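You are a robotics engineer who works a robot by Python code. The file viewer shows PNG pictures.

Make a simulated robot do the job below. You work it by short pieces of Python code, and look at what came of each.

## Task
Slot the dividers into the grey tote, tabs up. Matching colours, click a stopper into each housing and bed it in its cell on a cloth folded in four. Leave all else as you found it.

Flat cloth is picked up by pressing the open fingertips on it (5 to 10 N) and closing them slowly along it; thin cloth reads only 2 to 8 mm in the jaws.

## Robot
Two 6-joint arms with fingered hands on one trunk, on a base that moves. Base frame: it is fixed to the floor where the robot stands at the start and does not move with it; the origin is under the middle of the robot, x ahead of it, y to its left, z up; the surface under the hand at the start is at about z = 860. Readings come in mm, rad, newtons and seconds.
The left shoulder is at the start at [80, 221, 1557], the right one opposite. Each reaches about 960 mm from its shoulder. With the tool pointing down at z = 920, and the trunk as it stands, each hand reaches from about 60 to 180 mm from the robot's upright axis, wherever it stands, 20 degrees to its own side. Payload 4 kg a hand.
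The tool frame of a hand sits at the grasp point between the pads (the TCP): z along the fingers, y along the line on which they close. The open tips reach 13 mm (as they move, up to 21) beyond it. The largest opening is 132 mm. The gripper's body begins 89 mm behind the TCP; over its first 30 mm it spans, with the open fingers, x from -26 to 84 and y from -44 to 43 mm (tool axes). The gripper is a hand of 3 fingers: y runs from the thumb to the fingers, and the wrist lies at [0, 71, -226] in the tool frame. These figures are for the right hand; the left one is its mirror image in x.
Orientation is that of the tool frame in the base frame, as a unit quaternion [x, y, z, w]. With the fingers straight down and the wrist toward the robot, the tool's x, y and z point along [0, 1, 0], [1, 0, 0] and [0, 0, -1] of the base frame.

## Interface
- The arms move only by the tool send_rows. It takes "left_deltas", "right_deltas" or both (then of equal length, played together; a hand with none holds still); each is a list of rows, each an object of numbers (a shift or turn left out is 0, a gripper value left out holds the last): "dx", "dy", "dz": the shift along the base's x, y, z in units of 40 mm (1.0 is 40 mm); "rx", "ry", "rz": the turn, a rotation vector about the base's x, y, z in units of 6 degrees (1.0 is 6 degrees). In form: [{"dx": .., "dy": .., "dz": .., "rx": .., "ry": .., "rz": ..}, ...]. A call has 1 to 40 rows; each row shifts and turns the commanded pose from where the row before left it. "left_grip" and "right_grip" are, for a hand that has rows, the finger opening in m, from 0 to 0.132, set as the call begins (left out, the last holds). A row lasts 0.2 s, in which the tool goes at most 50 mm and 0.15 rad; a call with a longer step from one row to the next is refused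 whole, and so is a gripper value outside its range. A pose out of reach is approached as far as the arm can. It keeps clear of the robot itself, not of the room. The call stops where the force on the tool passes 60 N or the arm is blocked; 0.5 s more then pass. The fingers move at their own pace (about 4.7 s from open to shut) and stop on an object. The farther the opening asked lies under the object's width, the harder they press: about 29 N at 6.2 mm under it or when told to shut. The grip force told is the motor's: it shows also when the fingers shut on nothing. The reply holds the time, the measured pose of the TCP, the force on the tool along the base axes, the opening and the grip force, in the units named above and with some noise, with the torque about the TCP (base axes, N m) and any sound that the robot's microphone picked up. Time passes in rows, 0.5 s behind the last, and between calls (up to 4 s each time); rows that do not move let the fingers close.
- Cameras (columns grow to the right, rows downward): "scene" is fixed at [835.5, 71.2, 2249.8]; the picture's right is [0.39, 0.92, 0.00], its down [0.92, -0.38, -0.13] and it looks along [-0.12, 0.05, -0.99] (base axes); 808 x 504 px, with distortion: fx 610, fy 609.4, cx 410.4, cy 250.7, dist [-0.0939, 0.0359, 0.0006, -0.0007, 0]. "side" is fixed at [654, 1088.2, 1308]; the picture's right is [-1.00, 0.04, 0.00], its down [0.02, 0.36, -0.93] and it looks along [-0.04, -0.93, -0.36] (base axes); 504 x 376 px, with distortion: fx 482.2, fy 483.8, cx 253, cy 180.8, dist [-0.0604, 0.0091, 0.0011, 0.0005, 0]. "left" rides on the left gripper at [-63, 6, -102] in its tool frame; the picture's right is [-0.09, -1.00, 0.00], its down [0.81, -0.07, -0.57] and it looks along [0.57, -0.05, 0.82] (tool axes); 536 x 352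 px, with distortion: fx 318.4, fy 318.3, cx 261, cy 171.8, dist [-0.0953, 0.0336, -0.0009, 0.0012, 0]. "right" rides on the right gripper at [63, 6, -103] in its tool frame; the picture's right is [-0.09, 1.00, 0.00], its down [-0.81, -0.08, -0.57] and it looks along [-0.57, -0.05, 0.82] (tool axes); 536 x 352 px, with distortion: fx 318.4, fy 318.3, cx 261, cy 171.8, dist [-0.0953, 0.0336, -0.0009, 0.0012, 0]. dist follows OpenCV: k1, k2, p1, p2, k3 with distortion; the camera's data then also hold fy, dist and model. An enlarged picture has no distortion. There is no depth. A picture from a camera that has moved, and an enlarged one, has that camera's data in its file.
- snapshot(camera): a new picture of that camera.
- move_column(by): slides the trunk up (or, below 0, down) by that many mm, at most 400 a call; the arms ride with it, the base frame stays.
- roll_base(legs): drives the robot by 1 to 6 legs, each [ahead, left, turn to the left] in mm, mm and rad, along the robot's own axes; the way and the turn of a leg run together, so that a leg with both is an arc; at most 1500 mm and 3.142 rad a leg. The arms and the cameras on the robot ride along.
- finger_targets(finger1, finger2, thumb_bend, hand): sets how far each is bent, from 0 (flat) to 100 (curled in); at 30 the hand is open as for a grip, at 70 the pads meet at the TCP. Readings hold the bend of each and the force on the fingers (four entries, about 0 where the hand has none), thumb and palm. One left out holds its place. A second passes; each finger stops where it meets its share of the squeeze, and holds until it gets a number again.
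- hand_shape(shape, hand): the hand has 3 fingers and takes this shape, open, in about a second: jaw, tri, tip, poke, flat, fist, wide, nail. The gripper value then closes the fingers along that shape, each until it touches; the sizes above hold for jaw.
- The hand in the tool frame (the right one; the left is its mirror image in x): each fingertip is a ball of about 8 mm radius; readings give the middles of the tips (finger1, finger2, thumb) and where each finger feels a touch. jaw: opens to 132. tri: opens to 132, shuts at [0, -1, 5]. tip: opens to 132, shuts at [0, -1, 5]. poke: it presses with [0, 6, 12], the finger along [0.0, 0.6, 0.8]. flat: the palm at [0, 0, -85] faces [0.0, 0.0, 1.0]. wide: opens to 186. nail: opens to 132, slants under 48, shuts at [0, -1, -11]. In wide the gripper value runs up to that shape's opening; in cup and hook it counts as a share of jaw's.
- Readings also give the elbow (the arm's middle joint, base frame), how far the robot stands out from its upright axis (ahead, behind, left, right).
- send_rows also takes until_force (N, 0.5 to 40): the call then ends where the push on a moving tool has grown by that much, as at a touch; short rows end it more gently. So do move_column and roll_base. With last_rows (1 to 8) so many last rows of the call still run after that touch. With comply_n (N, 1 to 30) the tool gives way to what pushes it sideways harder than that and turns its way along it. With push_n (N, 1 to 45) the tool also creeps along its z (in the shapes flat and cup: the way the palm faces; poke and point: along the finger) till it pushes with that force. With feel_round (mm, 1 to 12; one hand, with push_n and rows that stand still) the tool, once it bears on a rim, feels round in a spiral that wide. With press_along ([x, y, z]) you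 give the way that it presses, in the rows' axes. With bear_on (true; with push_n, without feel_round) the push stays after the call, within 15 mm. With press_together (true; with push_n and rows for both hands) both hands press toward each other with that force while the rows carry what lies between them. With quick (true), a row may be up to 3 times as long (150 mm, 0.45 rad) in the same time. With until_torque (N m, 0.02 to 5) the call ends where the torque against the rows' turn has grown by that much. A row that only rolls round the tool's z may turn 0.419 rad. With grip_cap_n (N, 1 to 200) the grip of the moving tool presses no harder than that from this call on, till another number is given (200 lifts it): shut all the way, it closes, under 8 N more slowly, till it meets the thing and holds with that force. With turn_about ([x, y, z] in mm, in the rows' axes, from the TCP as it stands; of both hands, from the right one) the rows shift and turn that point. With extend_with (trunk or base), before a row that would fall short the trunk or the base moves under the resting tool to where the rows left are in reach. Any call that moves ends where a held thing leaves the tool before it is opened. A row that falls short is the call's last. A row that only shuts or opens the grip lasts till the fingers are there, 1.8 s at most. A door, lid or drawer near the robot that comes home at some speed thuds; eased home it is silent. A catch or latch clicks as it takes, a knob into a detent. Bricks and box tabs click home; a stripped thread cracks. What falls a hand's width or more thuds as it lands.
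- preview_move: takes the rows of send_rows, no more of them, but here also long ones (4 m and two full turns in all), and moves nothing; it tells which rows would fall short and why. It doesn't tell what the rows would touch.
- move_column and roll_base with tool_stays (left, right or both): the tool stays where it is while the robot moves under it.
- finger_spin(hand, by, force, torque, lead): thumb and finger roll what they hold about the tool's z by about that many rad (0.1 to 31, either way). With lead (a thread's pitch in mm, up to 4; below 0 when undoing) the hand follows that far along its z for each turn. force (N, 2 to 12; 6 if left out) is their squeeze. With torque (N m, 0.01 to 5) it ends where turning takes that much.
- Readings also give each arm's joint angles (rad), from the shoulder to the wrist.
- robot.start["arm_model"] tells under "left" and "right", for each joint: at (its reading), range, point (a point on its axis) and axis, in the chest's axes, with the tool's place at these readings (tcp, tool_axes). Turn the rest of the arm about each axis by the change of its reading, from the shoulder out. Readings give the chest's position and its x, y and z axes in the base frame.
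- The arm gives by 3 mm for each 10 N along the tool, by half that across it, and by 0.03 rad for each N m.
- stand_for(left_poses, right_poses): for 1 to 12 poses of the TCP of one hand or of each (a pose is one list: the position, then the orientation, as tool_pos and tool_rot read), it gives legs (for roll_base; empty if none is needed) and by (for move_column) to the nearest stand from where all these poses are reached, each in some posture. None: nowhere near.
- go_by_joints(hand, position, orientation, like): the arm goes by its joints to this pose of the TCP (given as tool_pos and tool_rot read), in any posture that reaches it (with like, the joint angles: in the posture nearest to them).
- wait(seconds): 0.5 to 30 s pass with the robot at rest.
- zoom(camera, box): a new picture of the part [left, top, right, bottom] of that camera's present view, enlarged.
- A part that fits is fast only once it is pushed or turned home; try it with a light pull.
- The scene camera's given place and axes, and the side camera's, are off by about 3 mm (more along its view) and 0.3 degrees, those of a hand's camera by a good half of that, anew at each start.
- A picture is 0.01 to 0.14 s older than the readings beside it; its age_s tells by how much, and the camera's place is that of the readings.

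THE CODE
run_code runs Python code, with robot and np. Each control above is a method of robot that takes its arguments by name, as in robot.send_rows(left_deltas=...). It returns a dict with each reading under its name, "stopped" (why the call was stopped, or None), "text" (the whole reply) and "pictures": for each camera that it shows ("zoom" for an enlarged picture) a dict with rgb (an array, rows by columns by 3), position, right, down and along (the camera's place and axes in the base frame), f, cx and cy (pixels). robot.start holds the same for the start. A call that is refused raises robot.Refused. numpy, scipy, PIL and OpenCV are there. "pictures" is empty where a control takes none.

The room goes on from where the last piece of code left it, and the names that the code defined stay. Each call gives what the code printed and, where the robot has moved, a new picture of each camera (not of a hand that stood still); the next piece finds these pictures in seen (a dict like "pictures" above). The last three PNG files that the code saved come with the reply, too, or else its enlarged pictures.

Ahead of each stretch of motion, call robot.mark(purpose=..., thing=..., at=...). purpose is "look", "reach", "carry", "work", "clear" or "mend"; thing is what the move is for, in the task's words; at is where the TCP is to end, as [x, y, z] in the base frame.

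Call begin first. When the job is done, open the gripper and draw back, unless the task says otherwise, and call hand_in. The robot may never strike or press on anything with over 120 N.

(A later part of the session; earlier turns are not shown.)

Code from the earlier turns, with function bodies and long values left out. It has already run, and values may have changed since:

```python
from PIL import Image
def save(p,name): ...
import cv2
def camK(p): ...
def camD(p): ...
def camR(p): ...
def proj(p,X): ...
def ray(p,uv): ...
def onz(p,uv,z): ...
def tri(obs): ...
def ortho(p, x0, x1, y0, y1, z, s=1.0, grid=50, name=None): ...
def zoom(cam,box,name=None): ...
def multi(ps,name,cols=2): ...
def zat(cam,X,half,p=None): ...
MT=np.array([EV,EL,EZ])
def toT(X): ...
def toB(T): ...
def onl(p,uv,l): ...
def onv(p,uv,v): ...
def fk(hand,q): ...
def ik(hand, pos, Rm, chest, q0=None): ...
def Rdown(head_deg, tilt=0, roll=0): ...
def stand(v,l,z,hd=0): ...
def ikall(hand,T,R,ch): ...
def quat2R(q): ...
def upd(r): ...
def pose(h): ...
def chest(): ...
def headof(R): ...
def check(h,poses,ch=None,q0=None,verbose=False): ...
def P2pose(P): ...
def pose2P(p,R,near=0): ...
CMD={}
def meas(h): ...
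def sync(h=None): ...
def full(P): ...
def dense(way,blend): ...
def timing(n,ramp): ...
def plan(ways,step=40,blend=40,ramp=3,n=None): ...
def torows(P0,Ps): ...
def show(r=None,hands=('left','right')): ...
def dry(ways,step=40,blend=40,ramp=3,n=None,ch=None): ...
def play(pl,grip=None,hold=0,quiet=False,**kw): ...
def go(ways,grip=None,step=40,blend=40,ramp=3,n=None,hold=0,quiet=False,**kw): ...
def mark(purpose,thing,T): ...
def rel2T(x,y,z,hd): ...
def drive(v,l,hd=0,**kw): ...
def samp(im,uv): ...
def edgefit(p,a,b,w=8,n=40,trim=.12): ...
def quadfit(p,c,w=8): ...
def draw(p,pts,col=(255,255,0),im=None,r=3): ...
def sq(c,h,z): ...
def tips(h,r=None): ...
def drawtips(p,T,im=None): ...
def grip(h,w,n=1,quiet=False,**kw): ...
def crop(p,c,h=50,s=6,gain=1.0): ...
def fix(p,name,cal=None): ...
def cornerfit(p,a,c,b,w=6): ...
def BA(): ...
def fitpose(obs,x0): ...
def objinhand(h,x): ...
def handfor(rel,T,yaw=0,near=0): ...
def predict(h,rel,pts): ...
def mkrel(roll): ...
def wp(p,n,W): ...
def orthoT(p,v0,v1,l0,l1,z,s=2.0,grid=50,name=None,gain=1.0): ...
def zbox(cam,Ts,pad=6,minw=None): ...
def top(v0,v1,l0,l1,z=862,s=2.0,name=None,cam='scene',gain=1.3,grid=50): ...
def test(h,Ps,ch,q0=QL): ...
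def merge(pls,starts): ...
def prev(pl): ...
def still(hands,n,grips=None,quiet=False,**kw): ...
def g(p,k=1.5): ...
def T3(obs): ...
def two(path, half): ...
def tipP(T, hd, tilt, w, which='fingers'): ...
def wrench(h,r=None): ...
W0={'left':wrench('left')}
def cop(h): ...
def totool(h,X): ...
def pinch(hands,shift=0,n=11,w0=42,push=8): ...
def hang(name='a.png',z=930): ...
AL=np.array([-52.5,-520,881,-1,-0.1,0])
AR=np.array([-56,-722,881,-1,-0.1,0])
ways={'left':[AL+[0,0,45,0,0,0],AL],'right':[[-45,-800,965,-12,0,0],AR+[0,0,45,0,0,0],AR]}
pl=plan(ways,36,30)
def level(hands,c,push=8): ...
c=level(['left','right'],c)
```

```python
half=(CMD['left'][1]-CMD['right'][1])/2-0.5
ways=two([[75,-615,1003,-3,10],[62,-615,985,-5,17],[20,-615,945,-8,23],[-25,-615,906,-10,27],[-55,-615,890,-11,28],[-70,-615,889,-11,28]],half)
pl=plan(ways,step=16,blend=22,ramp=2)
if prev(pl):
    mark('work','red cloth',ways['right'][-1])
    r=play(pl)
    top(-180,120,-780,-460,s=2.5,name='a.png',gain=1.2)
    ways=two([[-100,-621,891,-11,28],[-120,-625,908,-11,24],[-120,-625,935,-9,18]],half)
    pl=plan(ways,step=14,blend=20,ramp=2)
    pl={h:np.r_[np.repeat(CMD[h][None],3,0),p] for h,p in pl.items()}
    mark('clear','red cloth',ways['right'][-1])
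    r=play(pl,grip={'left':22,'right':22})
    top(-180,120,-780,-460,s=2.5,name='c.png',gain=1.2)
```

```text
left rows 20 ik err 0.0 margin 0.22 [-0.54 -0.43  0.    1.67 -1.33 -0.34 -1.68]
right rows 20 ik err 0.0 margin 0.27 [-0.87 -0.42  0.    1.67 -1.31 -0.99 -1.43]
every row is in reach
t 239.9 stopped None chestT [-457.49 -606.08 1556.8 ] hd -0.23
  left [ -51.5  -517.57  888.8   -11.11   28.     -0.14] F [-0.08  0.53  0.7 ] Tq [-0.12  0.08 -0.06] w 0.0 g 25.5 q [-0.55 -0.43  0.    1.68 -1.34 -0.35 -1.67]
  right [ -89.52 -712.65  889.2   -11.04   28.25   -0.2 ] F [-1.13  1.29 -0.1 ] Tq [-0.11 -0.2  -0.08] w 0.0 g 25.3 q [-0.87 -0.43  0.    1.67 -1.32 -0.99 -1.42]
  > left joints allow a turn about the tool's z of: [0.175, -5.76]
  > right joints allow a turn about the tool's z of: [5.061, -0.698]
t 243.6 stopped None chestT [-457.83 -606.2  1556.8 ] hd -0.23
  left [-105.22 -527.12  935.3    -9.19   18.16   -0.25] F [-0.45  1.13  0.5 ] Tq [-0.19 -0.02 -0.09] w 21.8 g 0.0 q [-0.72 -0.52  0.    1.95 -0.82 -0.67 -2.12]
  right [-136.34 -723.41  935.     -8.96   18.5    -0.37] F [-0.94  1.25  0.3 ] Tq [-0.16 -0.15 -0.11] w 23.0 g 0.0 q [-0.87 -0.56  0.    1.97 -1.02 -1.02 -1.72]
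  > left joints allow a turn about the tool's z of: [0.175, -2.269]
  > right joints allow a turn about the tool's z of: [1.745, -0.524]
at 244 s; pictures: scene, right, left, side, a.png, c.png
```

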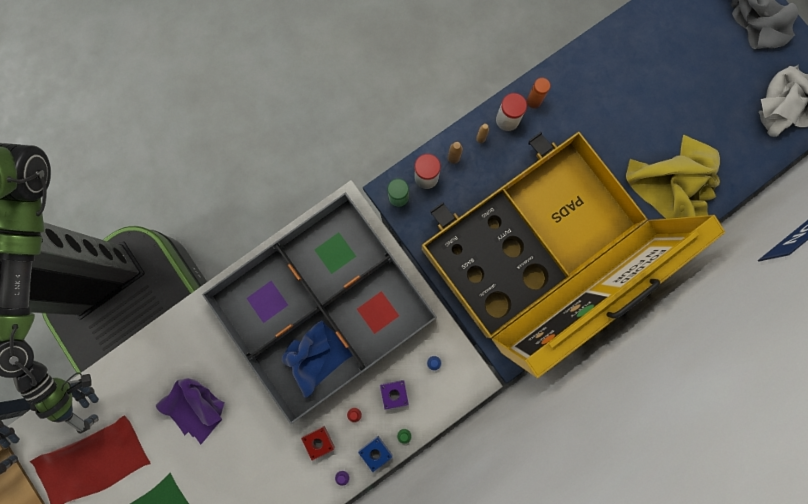

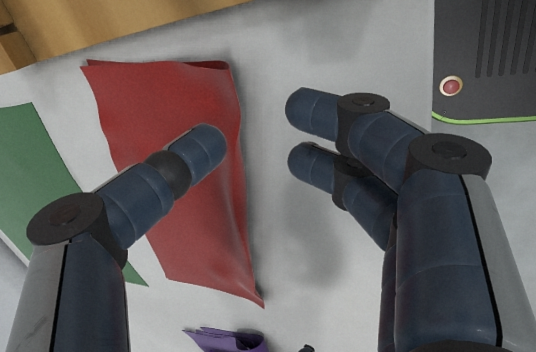

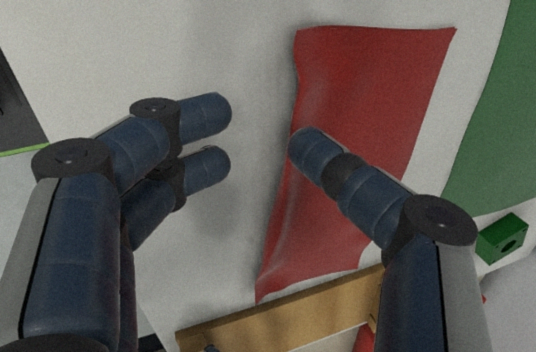

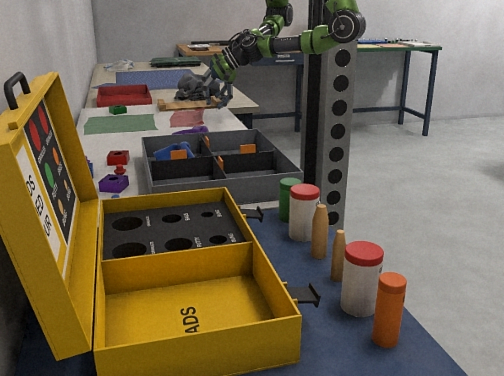

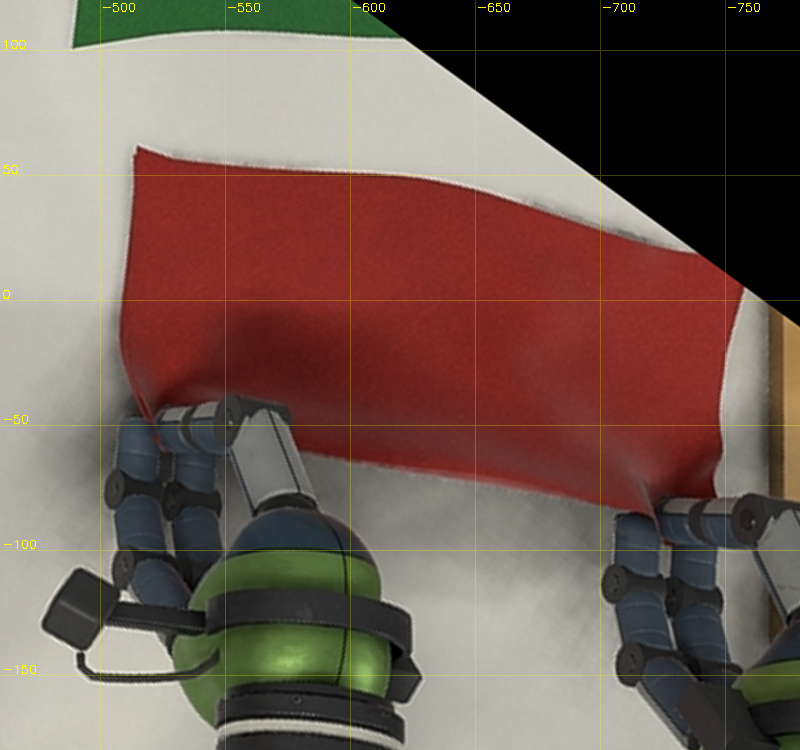

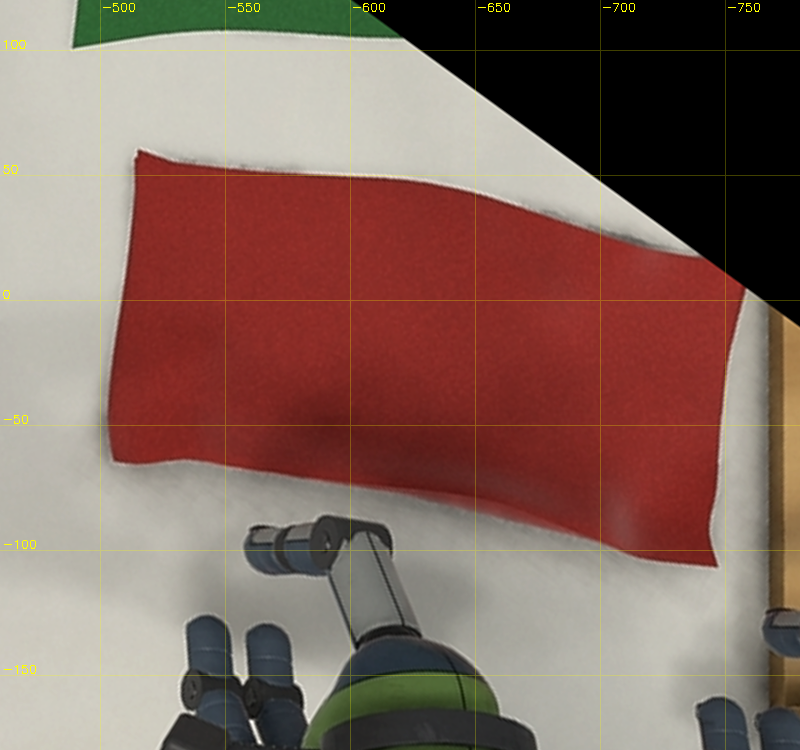

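```python
sync()
A=np.array([-35,-629,883,80,-0.4,0])
ways={'left':[A+[-20,25,52,-25,4,0],A+[0,0,35,0,0,0],A],'right':[[-110,-830,985,-20,8,0],[-90,-900,1000,-30,0,0]]}
pls={h:plan({h:w},38,25)[h] for h,w in ways.items()}
pl=merge(pls,{'left':1})
def press(hands,push=8):
    sync()
    for h in hands: W0[h]=wrench(h)
    still(hands,6,push_n=push,quiet=True)
    c={h:cop(h) for h in hands}; print({h:(round(c[h][2],1),round(c[h][0][2],1),meas(h)) for h in hands})
    for _ in range(2):
        if all(abs(c[h][2])<11 for h in hands): break
        c=level(hands,c,push)
    return c
if prev(pl):
    mark('reach','red cloth',A)
    r=play(pl,grip={'left':38},hold=2)
    c=press(['left'])
    top(-180,120,-780,-460,s=2.5,name='a.png',gain=1.2)
    if abs(c['left'][2])<15:
        mark('work','red cloth',A)
        r=pinch(['left'],shift=17,n=10,w0=38)
        top(-180,120,-780,-460,s=2.5,name='c.png',gain=1.2)
```

```text
left rows 19 ik err 0.0 margin 0.14 [-0.75  0.24  0.    1.17 -0.58 -1.79 -1.01]
right rows 19 ik err 0.0 margin 0.26 [ 0.15 -0.39  0.    2.16 -0.26 -1.12 -2.74]
every row is in reach
t 248.6 stopped None chestT [-456.31 -607.18 1556.8 ] hd -0.23
  left [ -34.71 -629.09  883.     80.19   -0.57   -0.13] F [-0.85 -0.11  0.2 ] Tq [-0.01 -0.13  0.  ] w 37.4 g 0.1 q [-0.75  0.23  0.    1.19 -0.57 -1.8  -1.01]
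  right [ -89.43 -899.45 1000.1   -29.83   -0.37    0.3 ] F [-0.08  0.53  0.4 ] Tq [-0.07 -0.03 -0.02] w 23.0 g 0.1 q [ 0.15 -0.4   0.    2.17 -0.26 -1.12 -2.74]
  > left joints allow a turn about the tool's z of: [1.92, -0.524]
  > right joints allow a turn about the tool's z of: [1.396, -0.175]
{'left': (np.float64(-14.6), np.float64(-10.7), array([ -34.85, -629.67,  875.  ,   80.3 ,   -0.34,   -0.01]))}
{'left': (np.float64(-3.8), np.float64(-8.4), np.float64(-0.23))}
t 253.4 stopped None chestT [-456.68 -606.99 1556.7 ] hd -0.22
  left [ -31.97 -613.09  874.8    80.3    -0.34   -0.01] F [-0.11 -0.9   4.  ] Tq [ 0.08 -0.04  0.  ] w 0.0 g 25.7 q [-0.72  0.21  0.    1.19 -0.59 -1.77 -1.02]
  > left joints allow a turn about the tool's z of: [1.92, -0.698]
left [[-12.6, 4.5, 4.4], [12.4, 3.4, 5.1], [-0.2, -6.5, 3.0]]
at 253 s; pictures: scene, right, left, side, a.png, c.png
```

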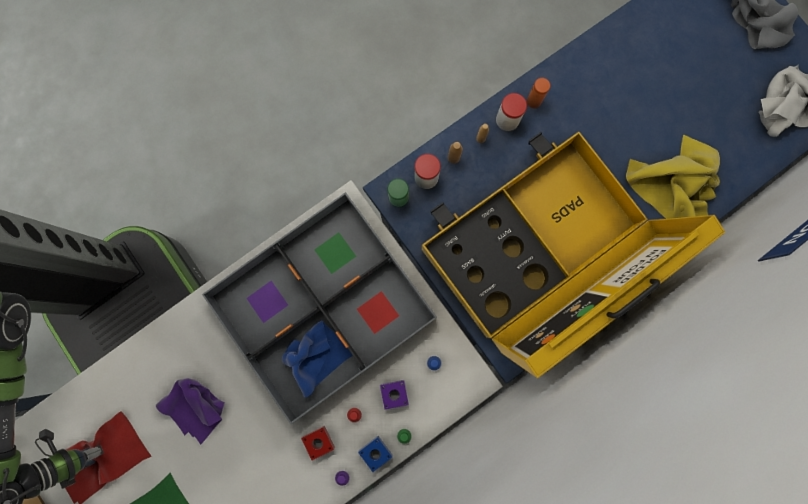

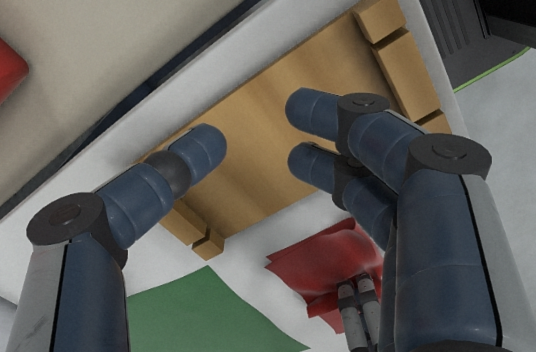

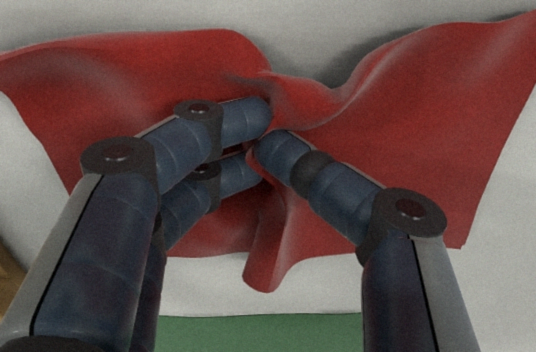

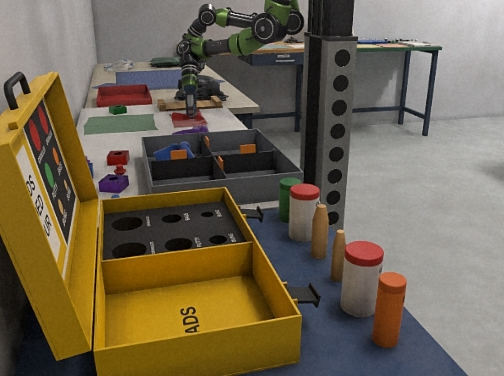

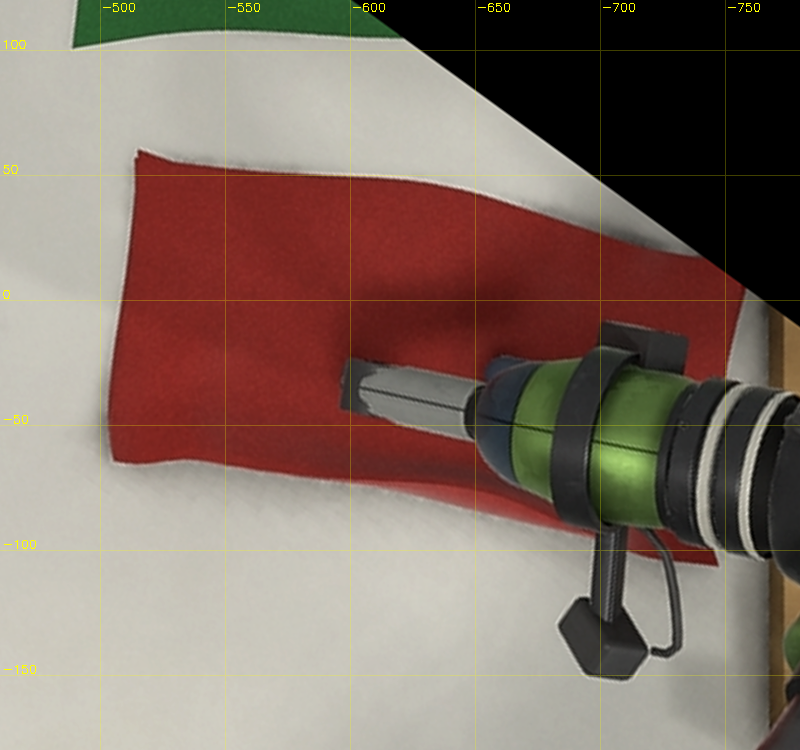

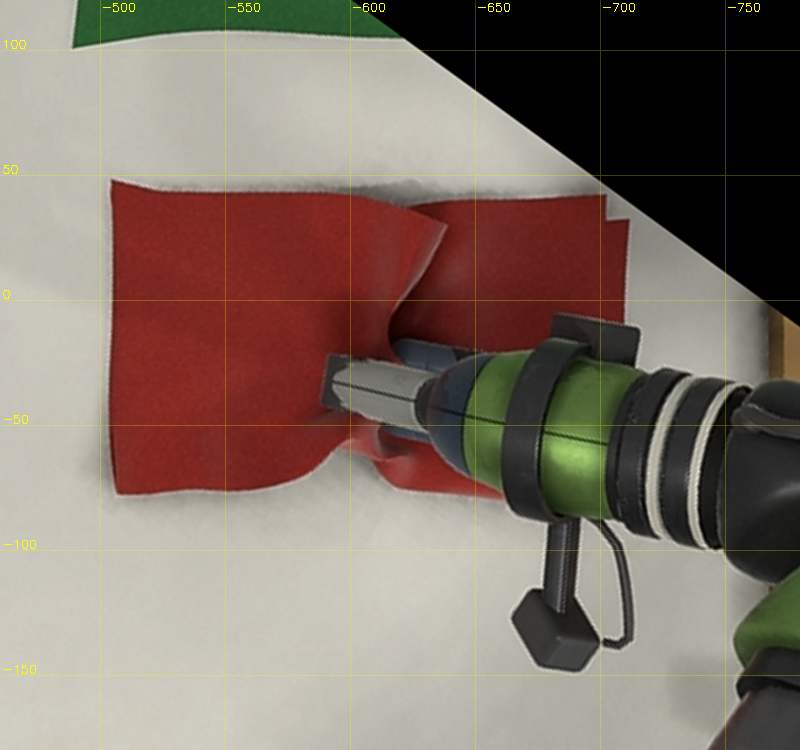

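```python
mark('work','red cloth',[-40,-600,890])
r=go({'left':[CMD['left']+[0,0,60,-2,0,0],[-10,-590,1015,68,-2,0]]},step=16,ramp=3,hold=2)
sync('left')
SC,SD=hang()
```

```text
t 256.5 stopped None chestT [-456.17 -607.   1556.8 ] hd -0.23
  left [ -10.15 -589.77 1012.9    67.92   -1.39   -0.12] F [-1.13 -0.45 -1.1 ] Tq [ 0.09 -0.19 -0.01] w 0.0 g 24.8 q [-0.65  0.14  0.    1.68 -0.7  -1.94 -1.52]
  > left joints allow a turn about the tool's z of: [1.571, 0.0]
at 257 s; pictures: scene, left, side, a.png
```

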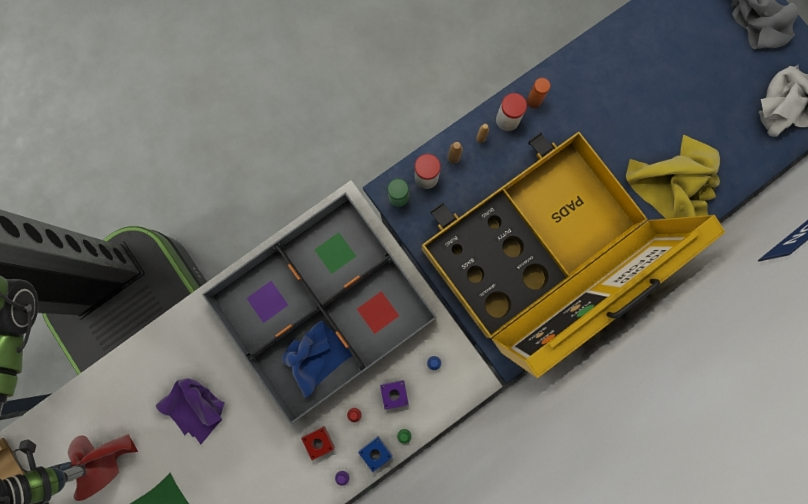

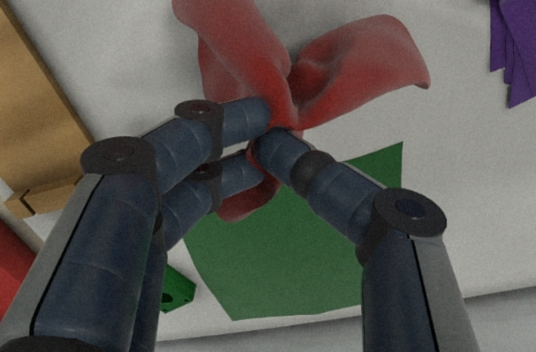

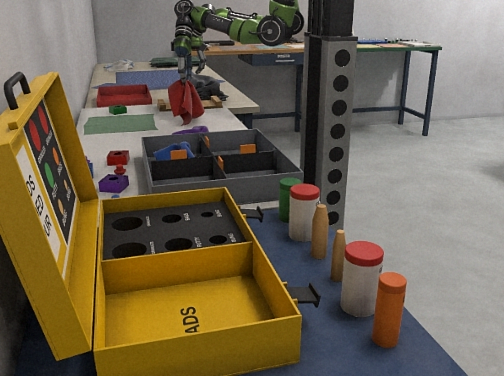

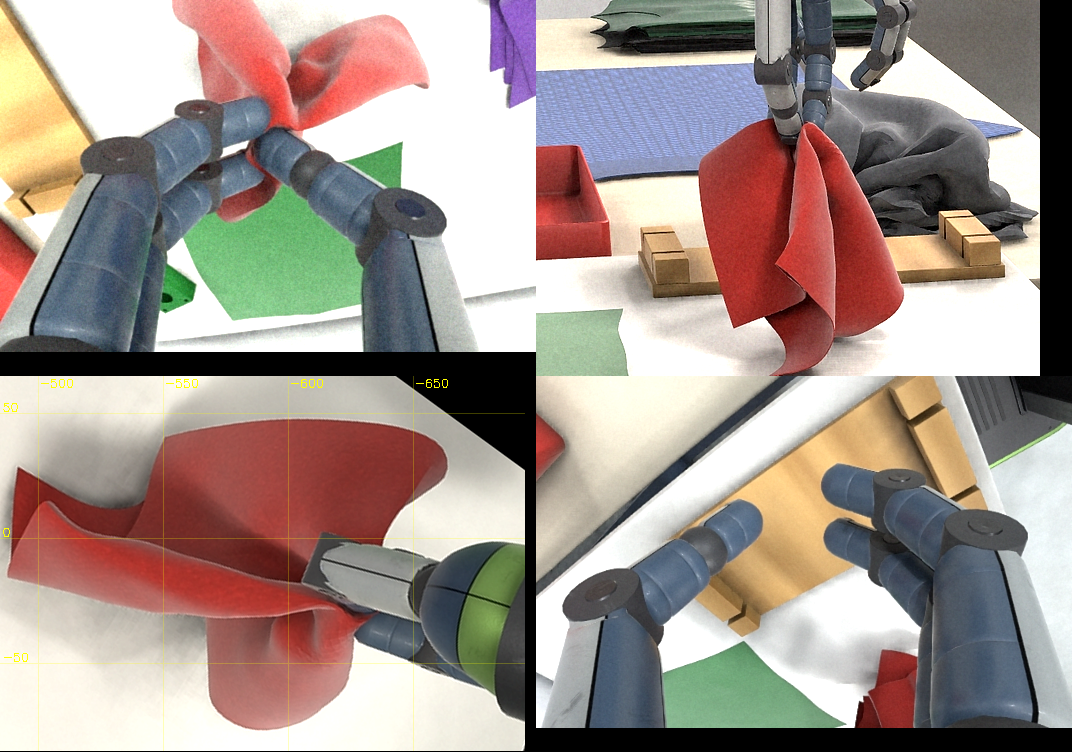

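```python
a=zoom('side',[150,68,234,140]); Image.fromarray(cv2.resize(g(a,1.9),None,fx=2,fy=2,interpolation=cv2.INTER_CUBIC)).save('a.png')
b=zoom('scene',[40,420,175,504]); Image.fromarray(g(b,1.7)).save('b.png')
c=zoom('left',[150,0,450,240]); d=zoom('right',[290,240,440,352]); multi([g(c,1.8),g(d,1.5)],'c.png')
```

```text
at 257 s; pictures: a.png, b.png, c.png
```

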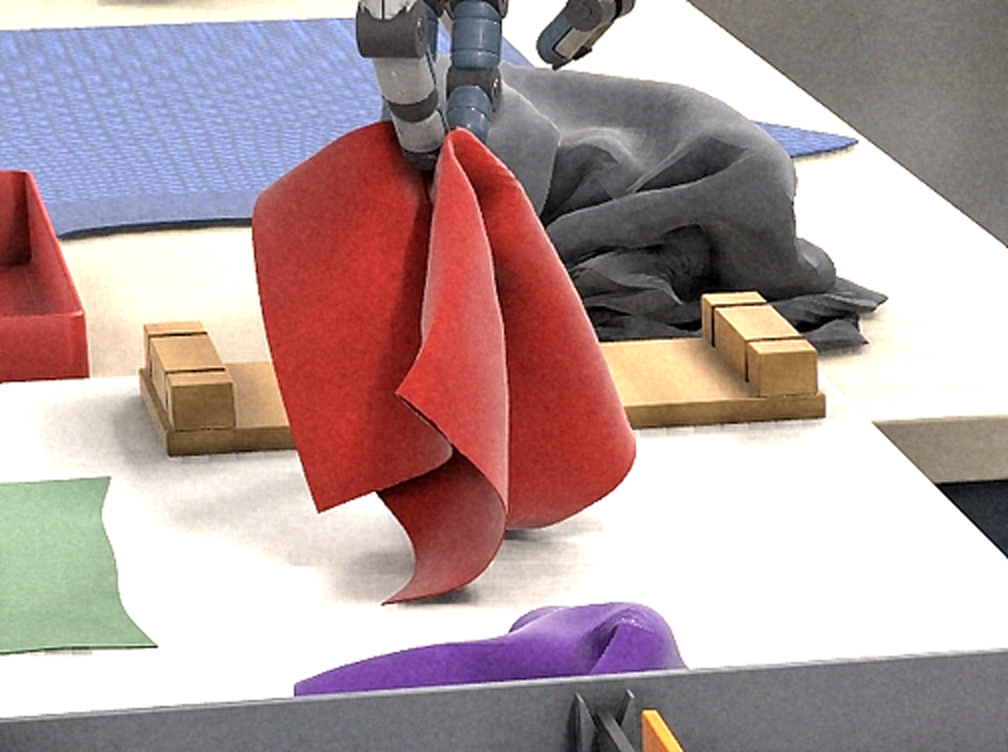

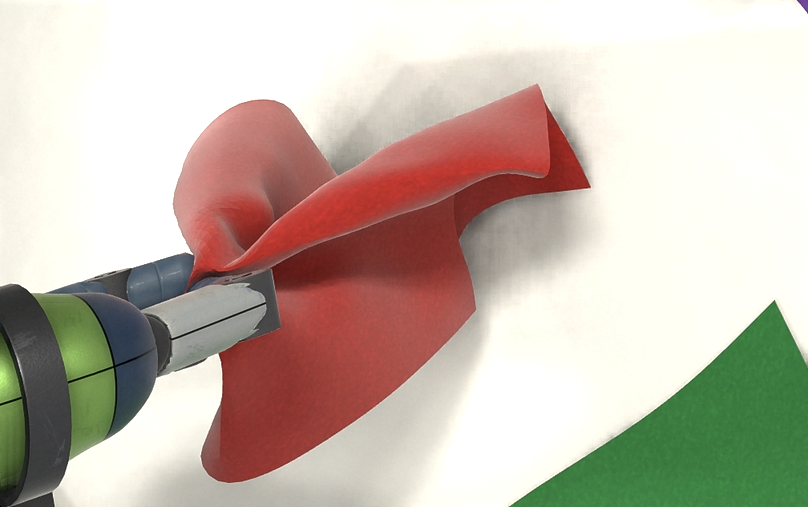

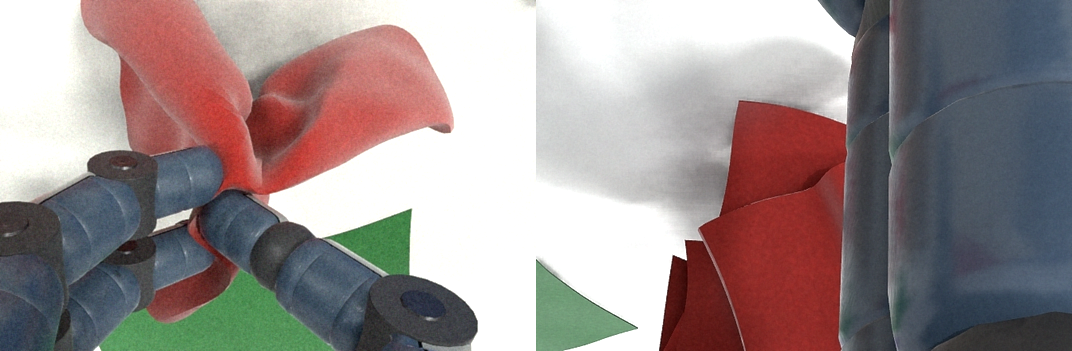

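```python
A=fix(a,'side'); B=fix(b,'scene'); D=fix(d,'right'); C=fix(c,'left')
print('TL',*T3([(A,(158.5,256)),(B,(476,311))]), proj(D,tri([(A,(158.5,256)),(B,(476,311))])[0]))
X=tri([(A,(191,302)),(B,(590,188))])[0]; print('BL',toT(X),proj(D,X))
X=tri([(A,(199.5,196)),(B,(548,172))])[0]; print('tube end',toT(X),proj(D,X))
Rp=fix(robot.snapshot(camera='right')['pictures']['right'],'right')
for uv in [(163,227),(203,100),(150,240),(136,256)]:
    print(uv,[toT(onz(D,[uv],z))[0] for z in (862,880,900,920)])
print('ridge end',*T3([(A,(127,104)),(B,(215,478))]))
print(meas('left'),meas('right'))
```

```text
TL [  36.33 -575.66  882.52] [0.7 1.2] [[134.87 256.9 ]]
BL [  21.28 -524.81  861.15] [[205.74 249.99]]
tube end [  15.04 -496.57  940.93] [[292.62 457.09]]
(163, 227) [array([  28.18, -556.06,  862.  ]), array([  16.65, -585.39,  880.  ]), array([   3.85, -617.98,  900.  ]), array([  -8.96, -650.57,  920.  ])]
(203, 100) [array([ -29.14, -629.81,  862.  ]), array([ -36.38, -653.63,  880.  ]), array([ -44.42, -680.09,  900.  ]), array([ -52.47, -706.56,  920.  ])]
(150, 240) [array([  38.41, -549.82,  862.  ]), array([  26.12, -579.62,  880.  ]), array([  12.46, -612.73,  900.  ]), array([  -1.2 , -645.84,  920.  ])]
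(136, 256) [array([  50.62, -541.32,  862.  ]), array([  37.42, -571.75,  880.  ]), array([  22.75, -605.57,  900.  ]), array([   8.08, -639.38,  920.  ])]
ridge end [  42.45 -632.29  979.99] [4.7 9.2]
[ -10.15 -589.77 1012.9    67.92   -1.39   -0.12] [ -89.34 -899.47  999.5   -29.83   -0.27    0.37]
at 257 s; pictures: none, as the robot has not moved
```

```python
ways={'left':[[-42,-578,968,68,0,0],[-80,-563,918,68,0,0],[-100,-555,893,68,0,0]]}
pl=plan(ways,step=16,blend=20,ramp=2)
if prev(pl):
    mark('mend','red cloth',ways['left'][-1])
    r=play(pl,quiet=True)
    P=CMD['left'].copy()
    pl=plan({'left':[P+[-5,2,40,-5,0,0],P+[0,90,85,-45,0,0]]},step=25,blend=20,ramp=2)
    pl={h:np.r_[np.repeat(CMD[h][None],3,0),p] for h,p in pl.items()}
    r=play(pl,grip={'left':30})
    top(-180,120,-760,-440,s=3,name='c.png',gain=1.4,z=866)
    multi([g(robot.snapshot(camera='left')['pictures']['left'],1.8),g(zbox('side',[[a,-600,b] for a in (-130,80) for b in (850,930)]),1.8)],'a.png')
```

```text
left rows 12 ik err 0.0 margin 0.08 [-0.74 -0.09  0.    1.59 -0.65 -1.74 -1.24]
every row is in reach
t 264.7 stopped None chestT [-457.22 -606.24 1556.8 ] hd -0.23
  left [-100.2  -464.81  978.9    22.85   -0.51    0.26] F [-0.62 -0.88  0.3 ] Tq [ 0.13 -0.1   0.01] w 30.8 g 0.1 q [-0.45 -0.39  0.    2.1  -0.53 -1.26 -2.24]
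  > left joints allow a turn about the tool's z of: [0.524, -1.047]
at 265 s; pictures: scene, left, side, c.png, a.png
```

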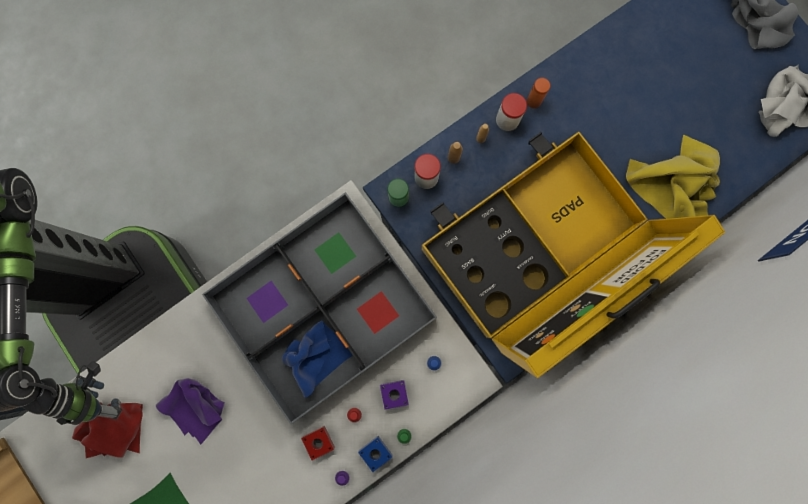

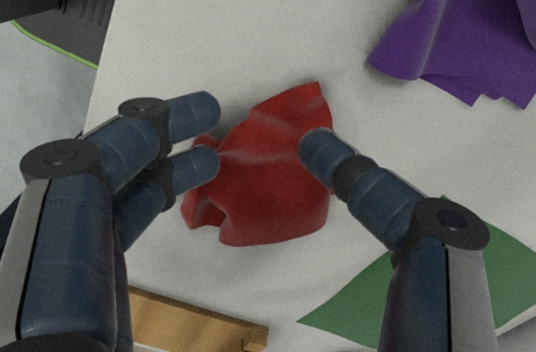

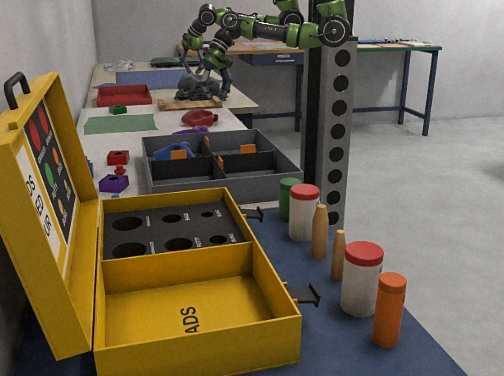

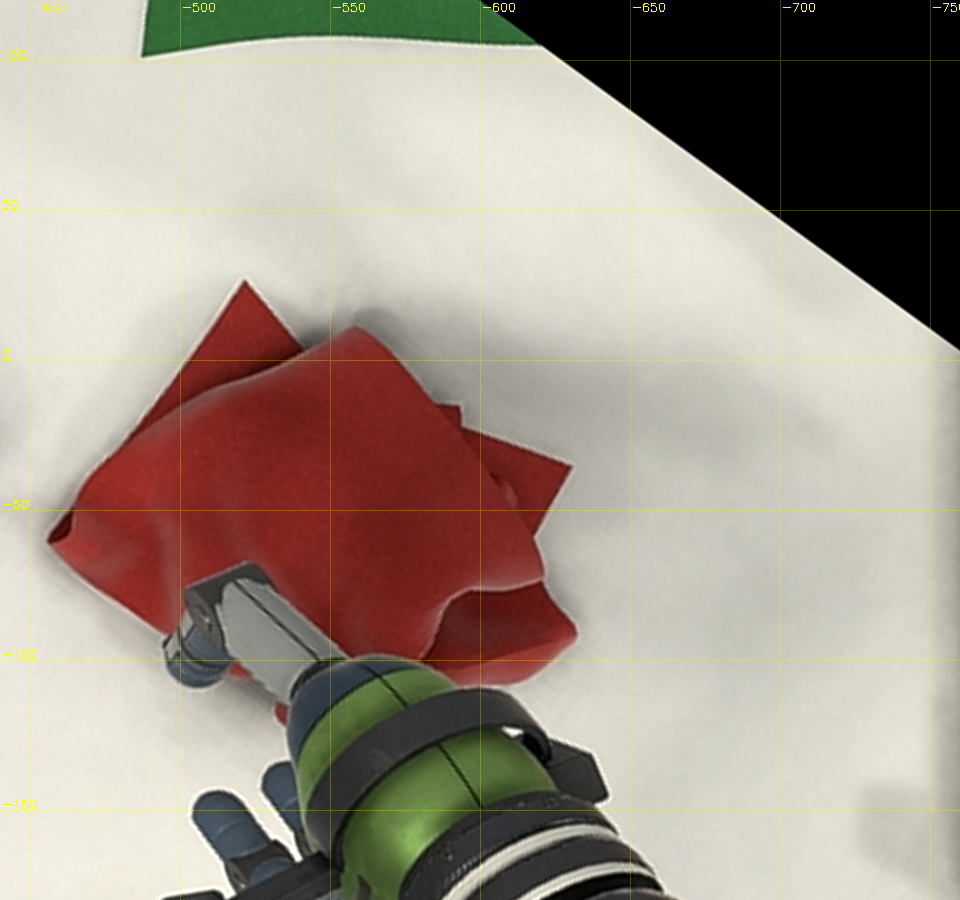

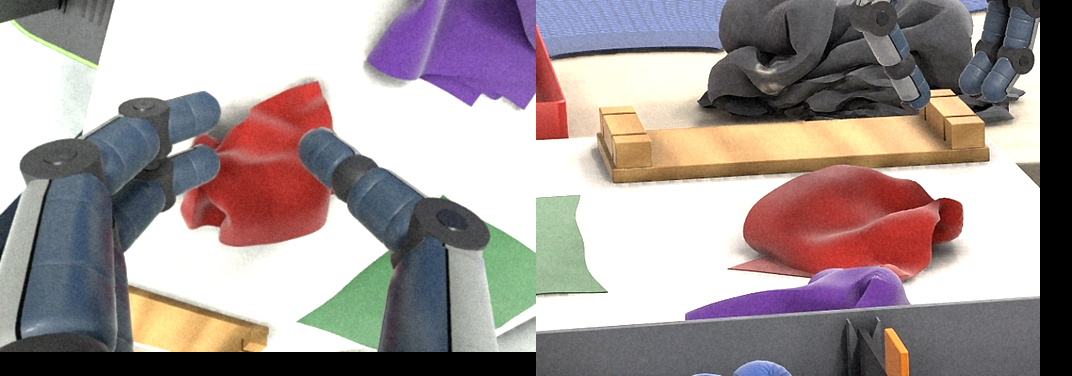

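```python
sync()
def ptP(T,hd,tilt,roll,c):
    R=Rdown(hd,tilt,roll); return np.r_[toT(toB(T)+[0,0,8]-R@np.array(c,float)),hd,tilt,roll]
print(Rdown(0,0,-22)[:,2]@MT.T)
AL=ptP([15,-521,866],5,-22,0,[0,-7.5,4]); BL=ptP([36,-486,866],5,-22,0,[0,-7.5,4])
AR=ptP([-37,-620,866],-15,6,-22,[12,6,5]); BR=ptP([30,-705,866],-15,6,-22,[12,6,5])
ways={'left':[AL+[-25,10,75,5,8,0],AL+[0,0,35,0,0,0],AL],'right':[[-60,-740,975,-20,3,-12],AR+[0,-10,45,0,0,0],AR]}
pl=plan(ways,step=32,blend=25)
w,m,q=check('right',[P2pose(p) for p in [AR,(AR+BR)/2,BR]]); print(w,m,q)
if prev(pl):
    mark('mend','red cloth',BR)
    r=play(pl,grip={'left':0,'right':0},quiet=True,hold=1); sync()
    r=still(['left','right'],6,push_n=5,press_along=[0,0,-1])
    multi([g(robot.snapshot(camera='left')['pictures']['left'],1.8),g(robot.snapshot(camera='right')['pictures']['right'],1.4)],'a.png')
```

```text
[-0.    0.37 -0.93]
5.337108380885589e-12 0.5875750624624003 [-0.24 -0.14  0.    1.53 -0.17 -0.53 -2.41]
left rows 14 ik err 0.0 margin 0.29 [-0.31  0.15  0.    1.3  -0.13 -1.17 -2.71]
right rows 14 ik err 0.0 margin 0.29 [-0.59 -0.21  0.    1.6  -0.59 -0.66 -1.84]
every row is in reach
t 270.1 stopped None chestT [-457.13 -606.27 1557.  ] hd -0.23
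  left [   9.5  -521.15  872.4     5.35  -21.96   -0.13] F [ 0.27 -0.58  2.9 ] Tq [0.13 0.11 0.04] w 0.0 g 24.5 q [-0.32  0.15  0.    1.29 -0.14 -1.15 -2.69]
  right [ -30.07 -612.41  876.6   -14.94    6.11  -22.14] F [-0.84  0.81  6.  ] Tq [-0.21  0.05 -0.07] w 0.0 g 24.8 q [-0.59 -0.22  0.    1.59 -0.62 -0.64 -1.81]
  > left joints allow a turn about the tool's z of: [0.175, -1.92]
  > right joints allow a turn about the tool's z of: [5.411, -0.349]
   left tips [[-11.8, 0.9, 2.3], [11.3, 1.7, 3.7], [-0.2, -0.5, -0.1]] ff [0.1, 0.1, 0.1, 0.0, 0.0, 0.0]
   right tips [[11.5, -0.5, 2.9], [-11.3, -1.4, 4.3], [-0.1, -1.3, 1.0]] ff [0.1, 0.0, 0.1, 0.1, 0.0, 0.0]
at 270 s; pictures: scene, right, left, side, a.png
```

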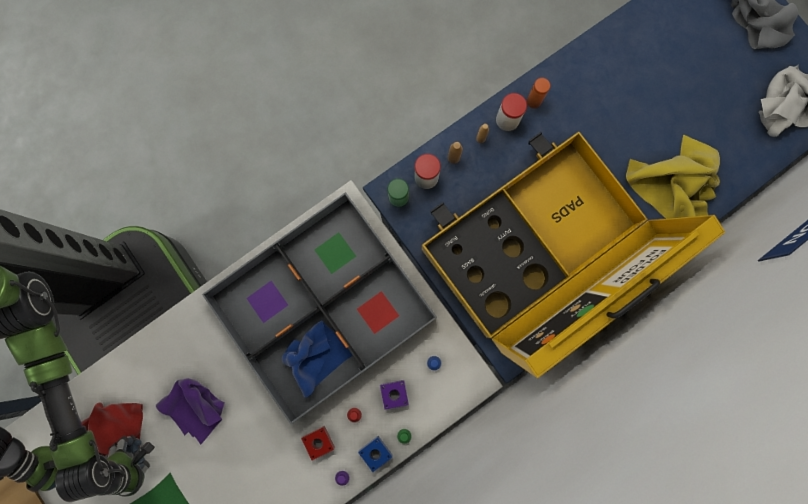

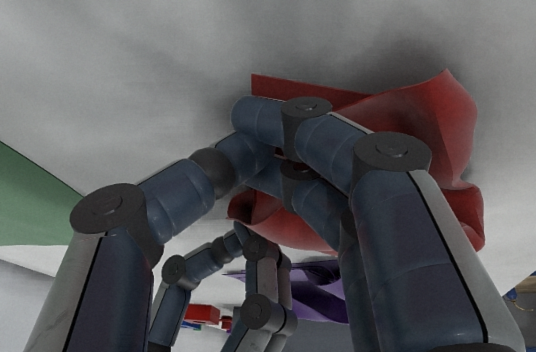

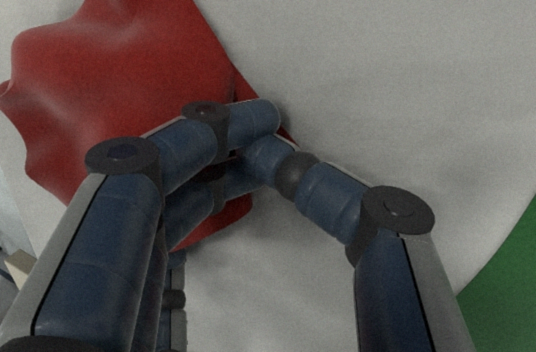

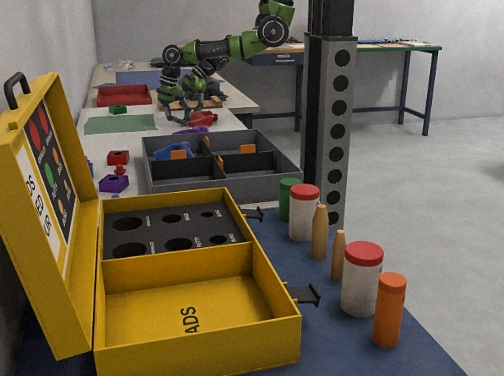

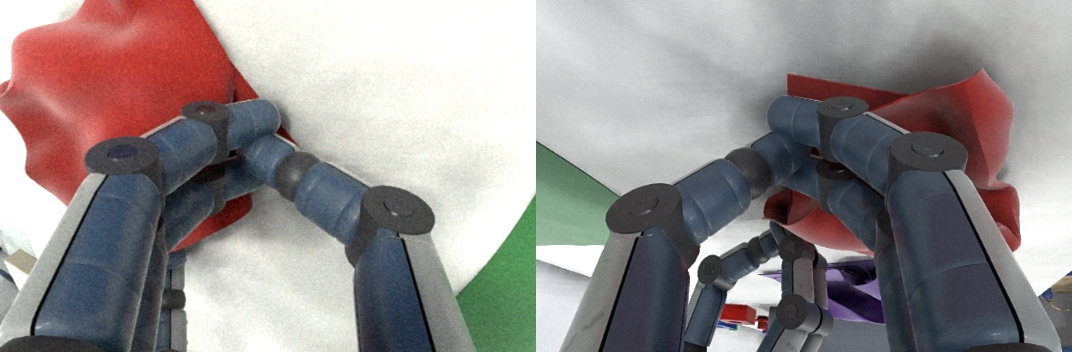

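```python
ways={'left':[CMD['left']+[24,36,0,0,0,0]],'right':[CMD['right']+[66,-82,0,5,0,0]]}
r=go(ways,step=9,ramp=2,push_n=5,press_along=[0,0,-1])
top(-180,120,-760,-440,s=3,name='c.png',gain=1.4,z=866)
multi([g(robot.snapshot(camera='left')['pictures']['left'],1.8),g(robot.snapshot(camera='right')['pictures']['right'],1.4)],'a.png')
```

```text
t 273.6 stopped None chestT [-457.03 -606.29 1556.8 ] hd -0.23
  left [  34.77 -484.98  872.2     5.37  -22.02   -0.22] F [-1.71 -2.47  6.5 ] Tq [ 0.31 -0.15 -0.02] w 0.0 g 24.0 q [-0.22  0.19  0.    1.23 -0.11 -1.13 -2.79]
  right [  35.63 -694.25  878.    -10.13    5.92  -22.55] F [-1.24  2.14  4.9 ] Tq [-0.15 -0.02 -0.11] w 0.4 g 3.1 q [-0.21 -0.14  0.    1.52  0.01 -0.5  -2.64]
  > left joints allow a turn about the tool's z of: [0.175, -1.745]
  > right joints allow a turn about the tool's z of: [5.934, 0.0]
at 274 s; pictures: scene, right, left, side, c.png, a.png
```

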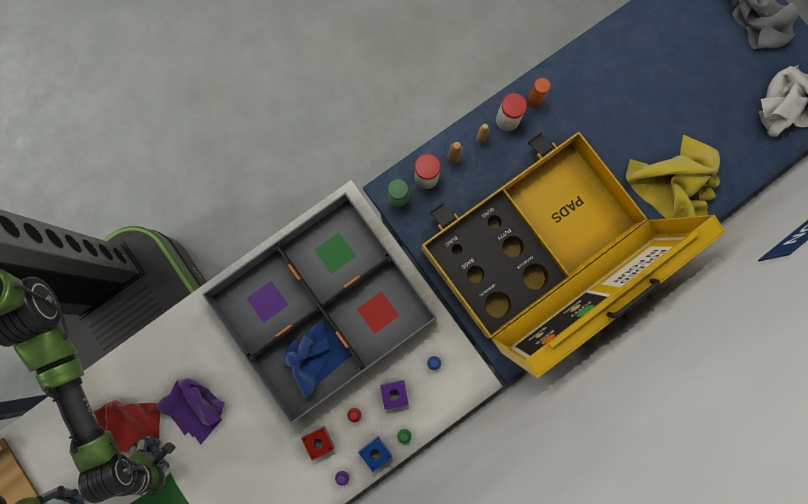

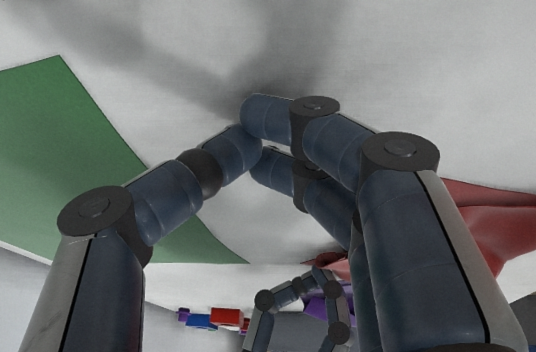

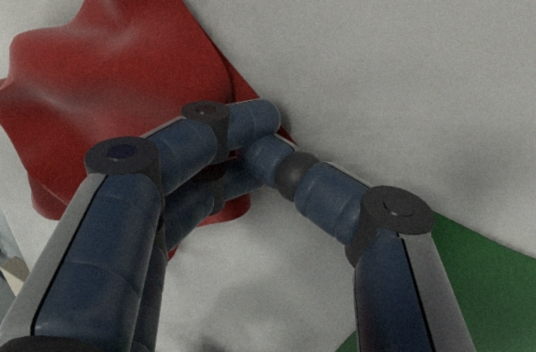

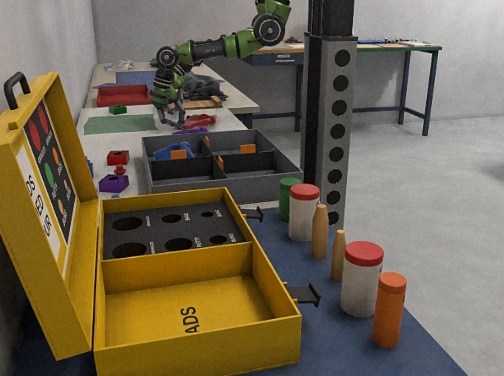

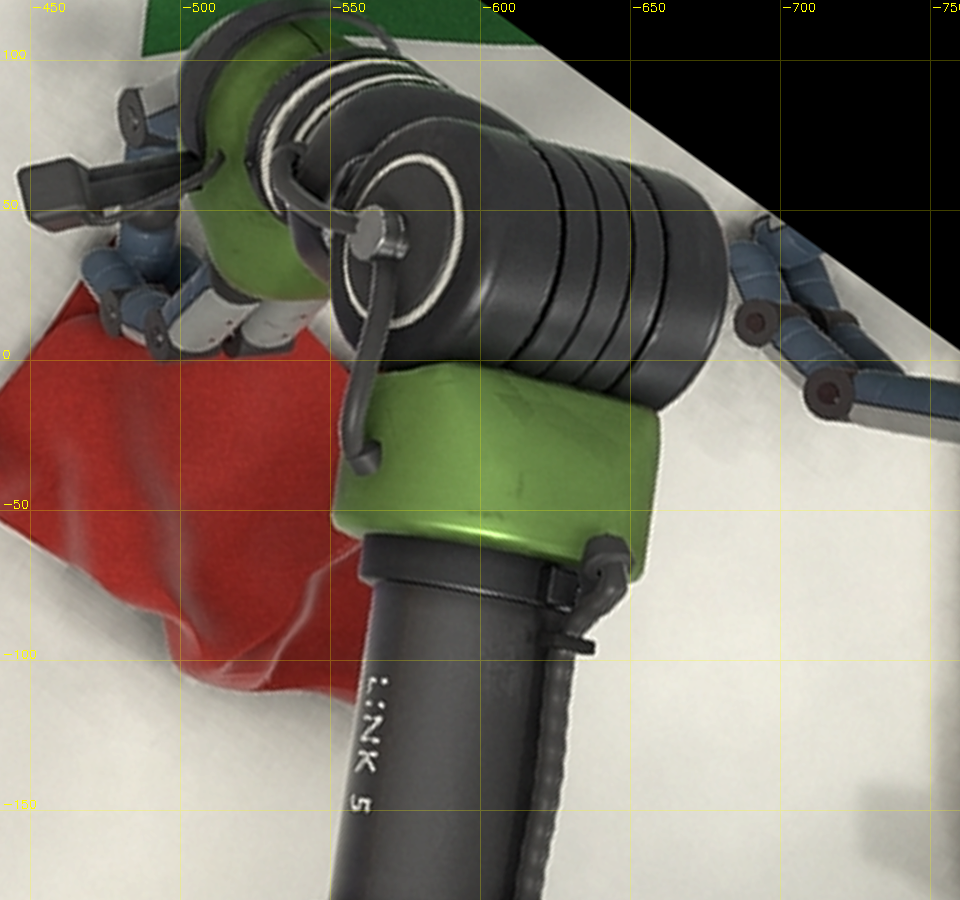

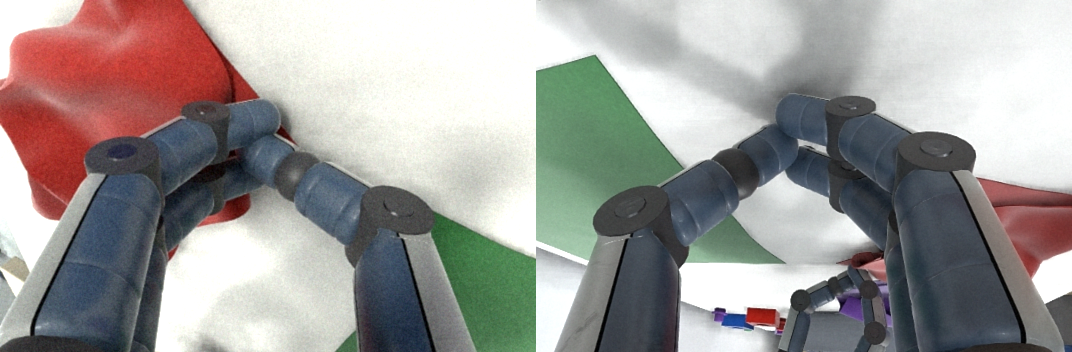

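```python
mark('mend','red cloth',[-25,-585,877])
P=CMD['right'].copy()
r=go({'right':[P+[0,0,25,0,0,0],[-20,-635,925,-15,6,-22]]},grip={'right':26},step=22,blend=15,hold=1)
sync('right')
Rp=fix(seen['right'] if False else robot.snapshot(camera='right')['pictures']['right'],'right')
orthoT(Rp,-120,80,-680,-480,863,3.5,25,'a.png',1.3);
```

```text
t 275.8 stopped None chestT [-456.64 -606.38 1556.8 ] hd -0.23
  right [ -19.67 -635.    923.2   -14.83    6.05  -21.72] F [ 0.38  0.73 -0.3 ] Tq [-0.08 -0.   -0.03] w 26.1 g 0.0 q [-0.5  -0.25  0.    1.76 -0.45 -0.72 -2.04]
  > right joints allow a turn about the tool's z of: [5.585, -0.349]
at 276 s; pictures: scene, right, side, a.png
```

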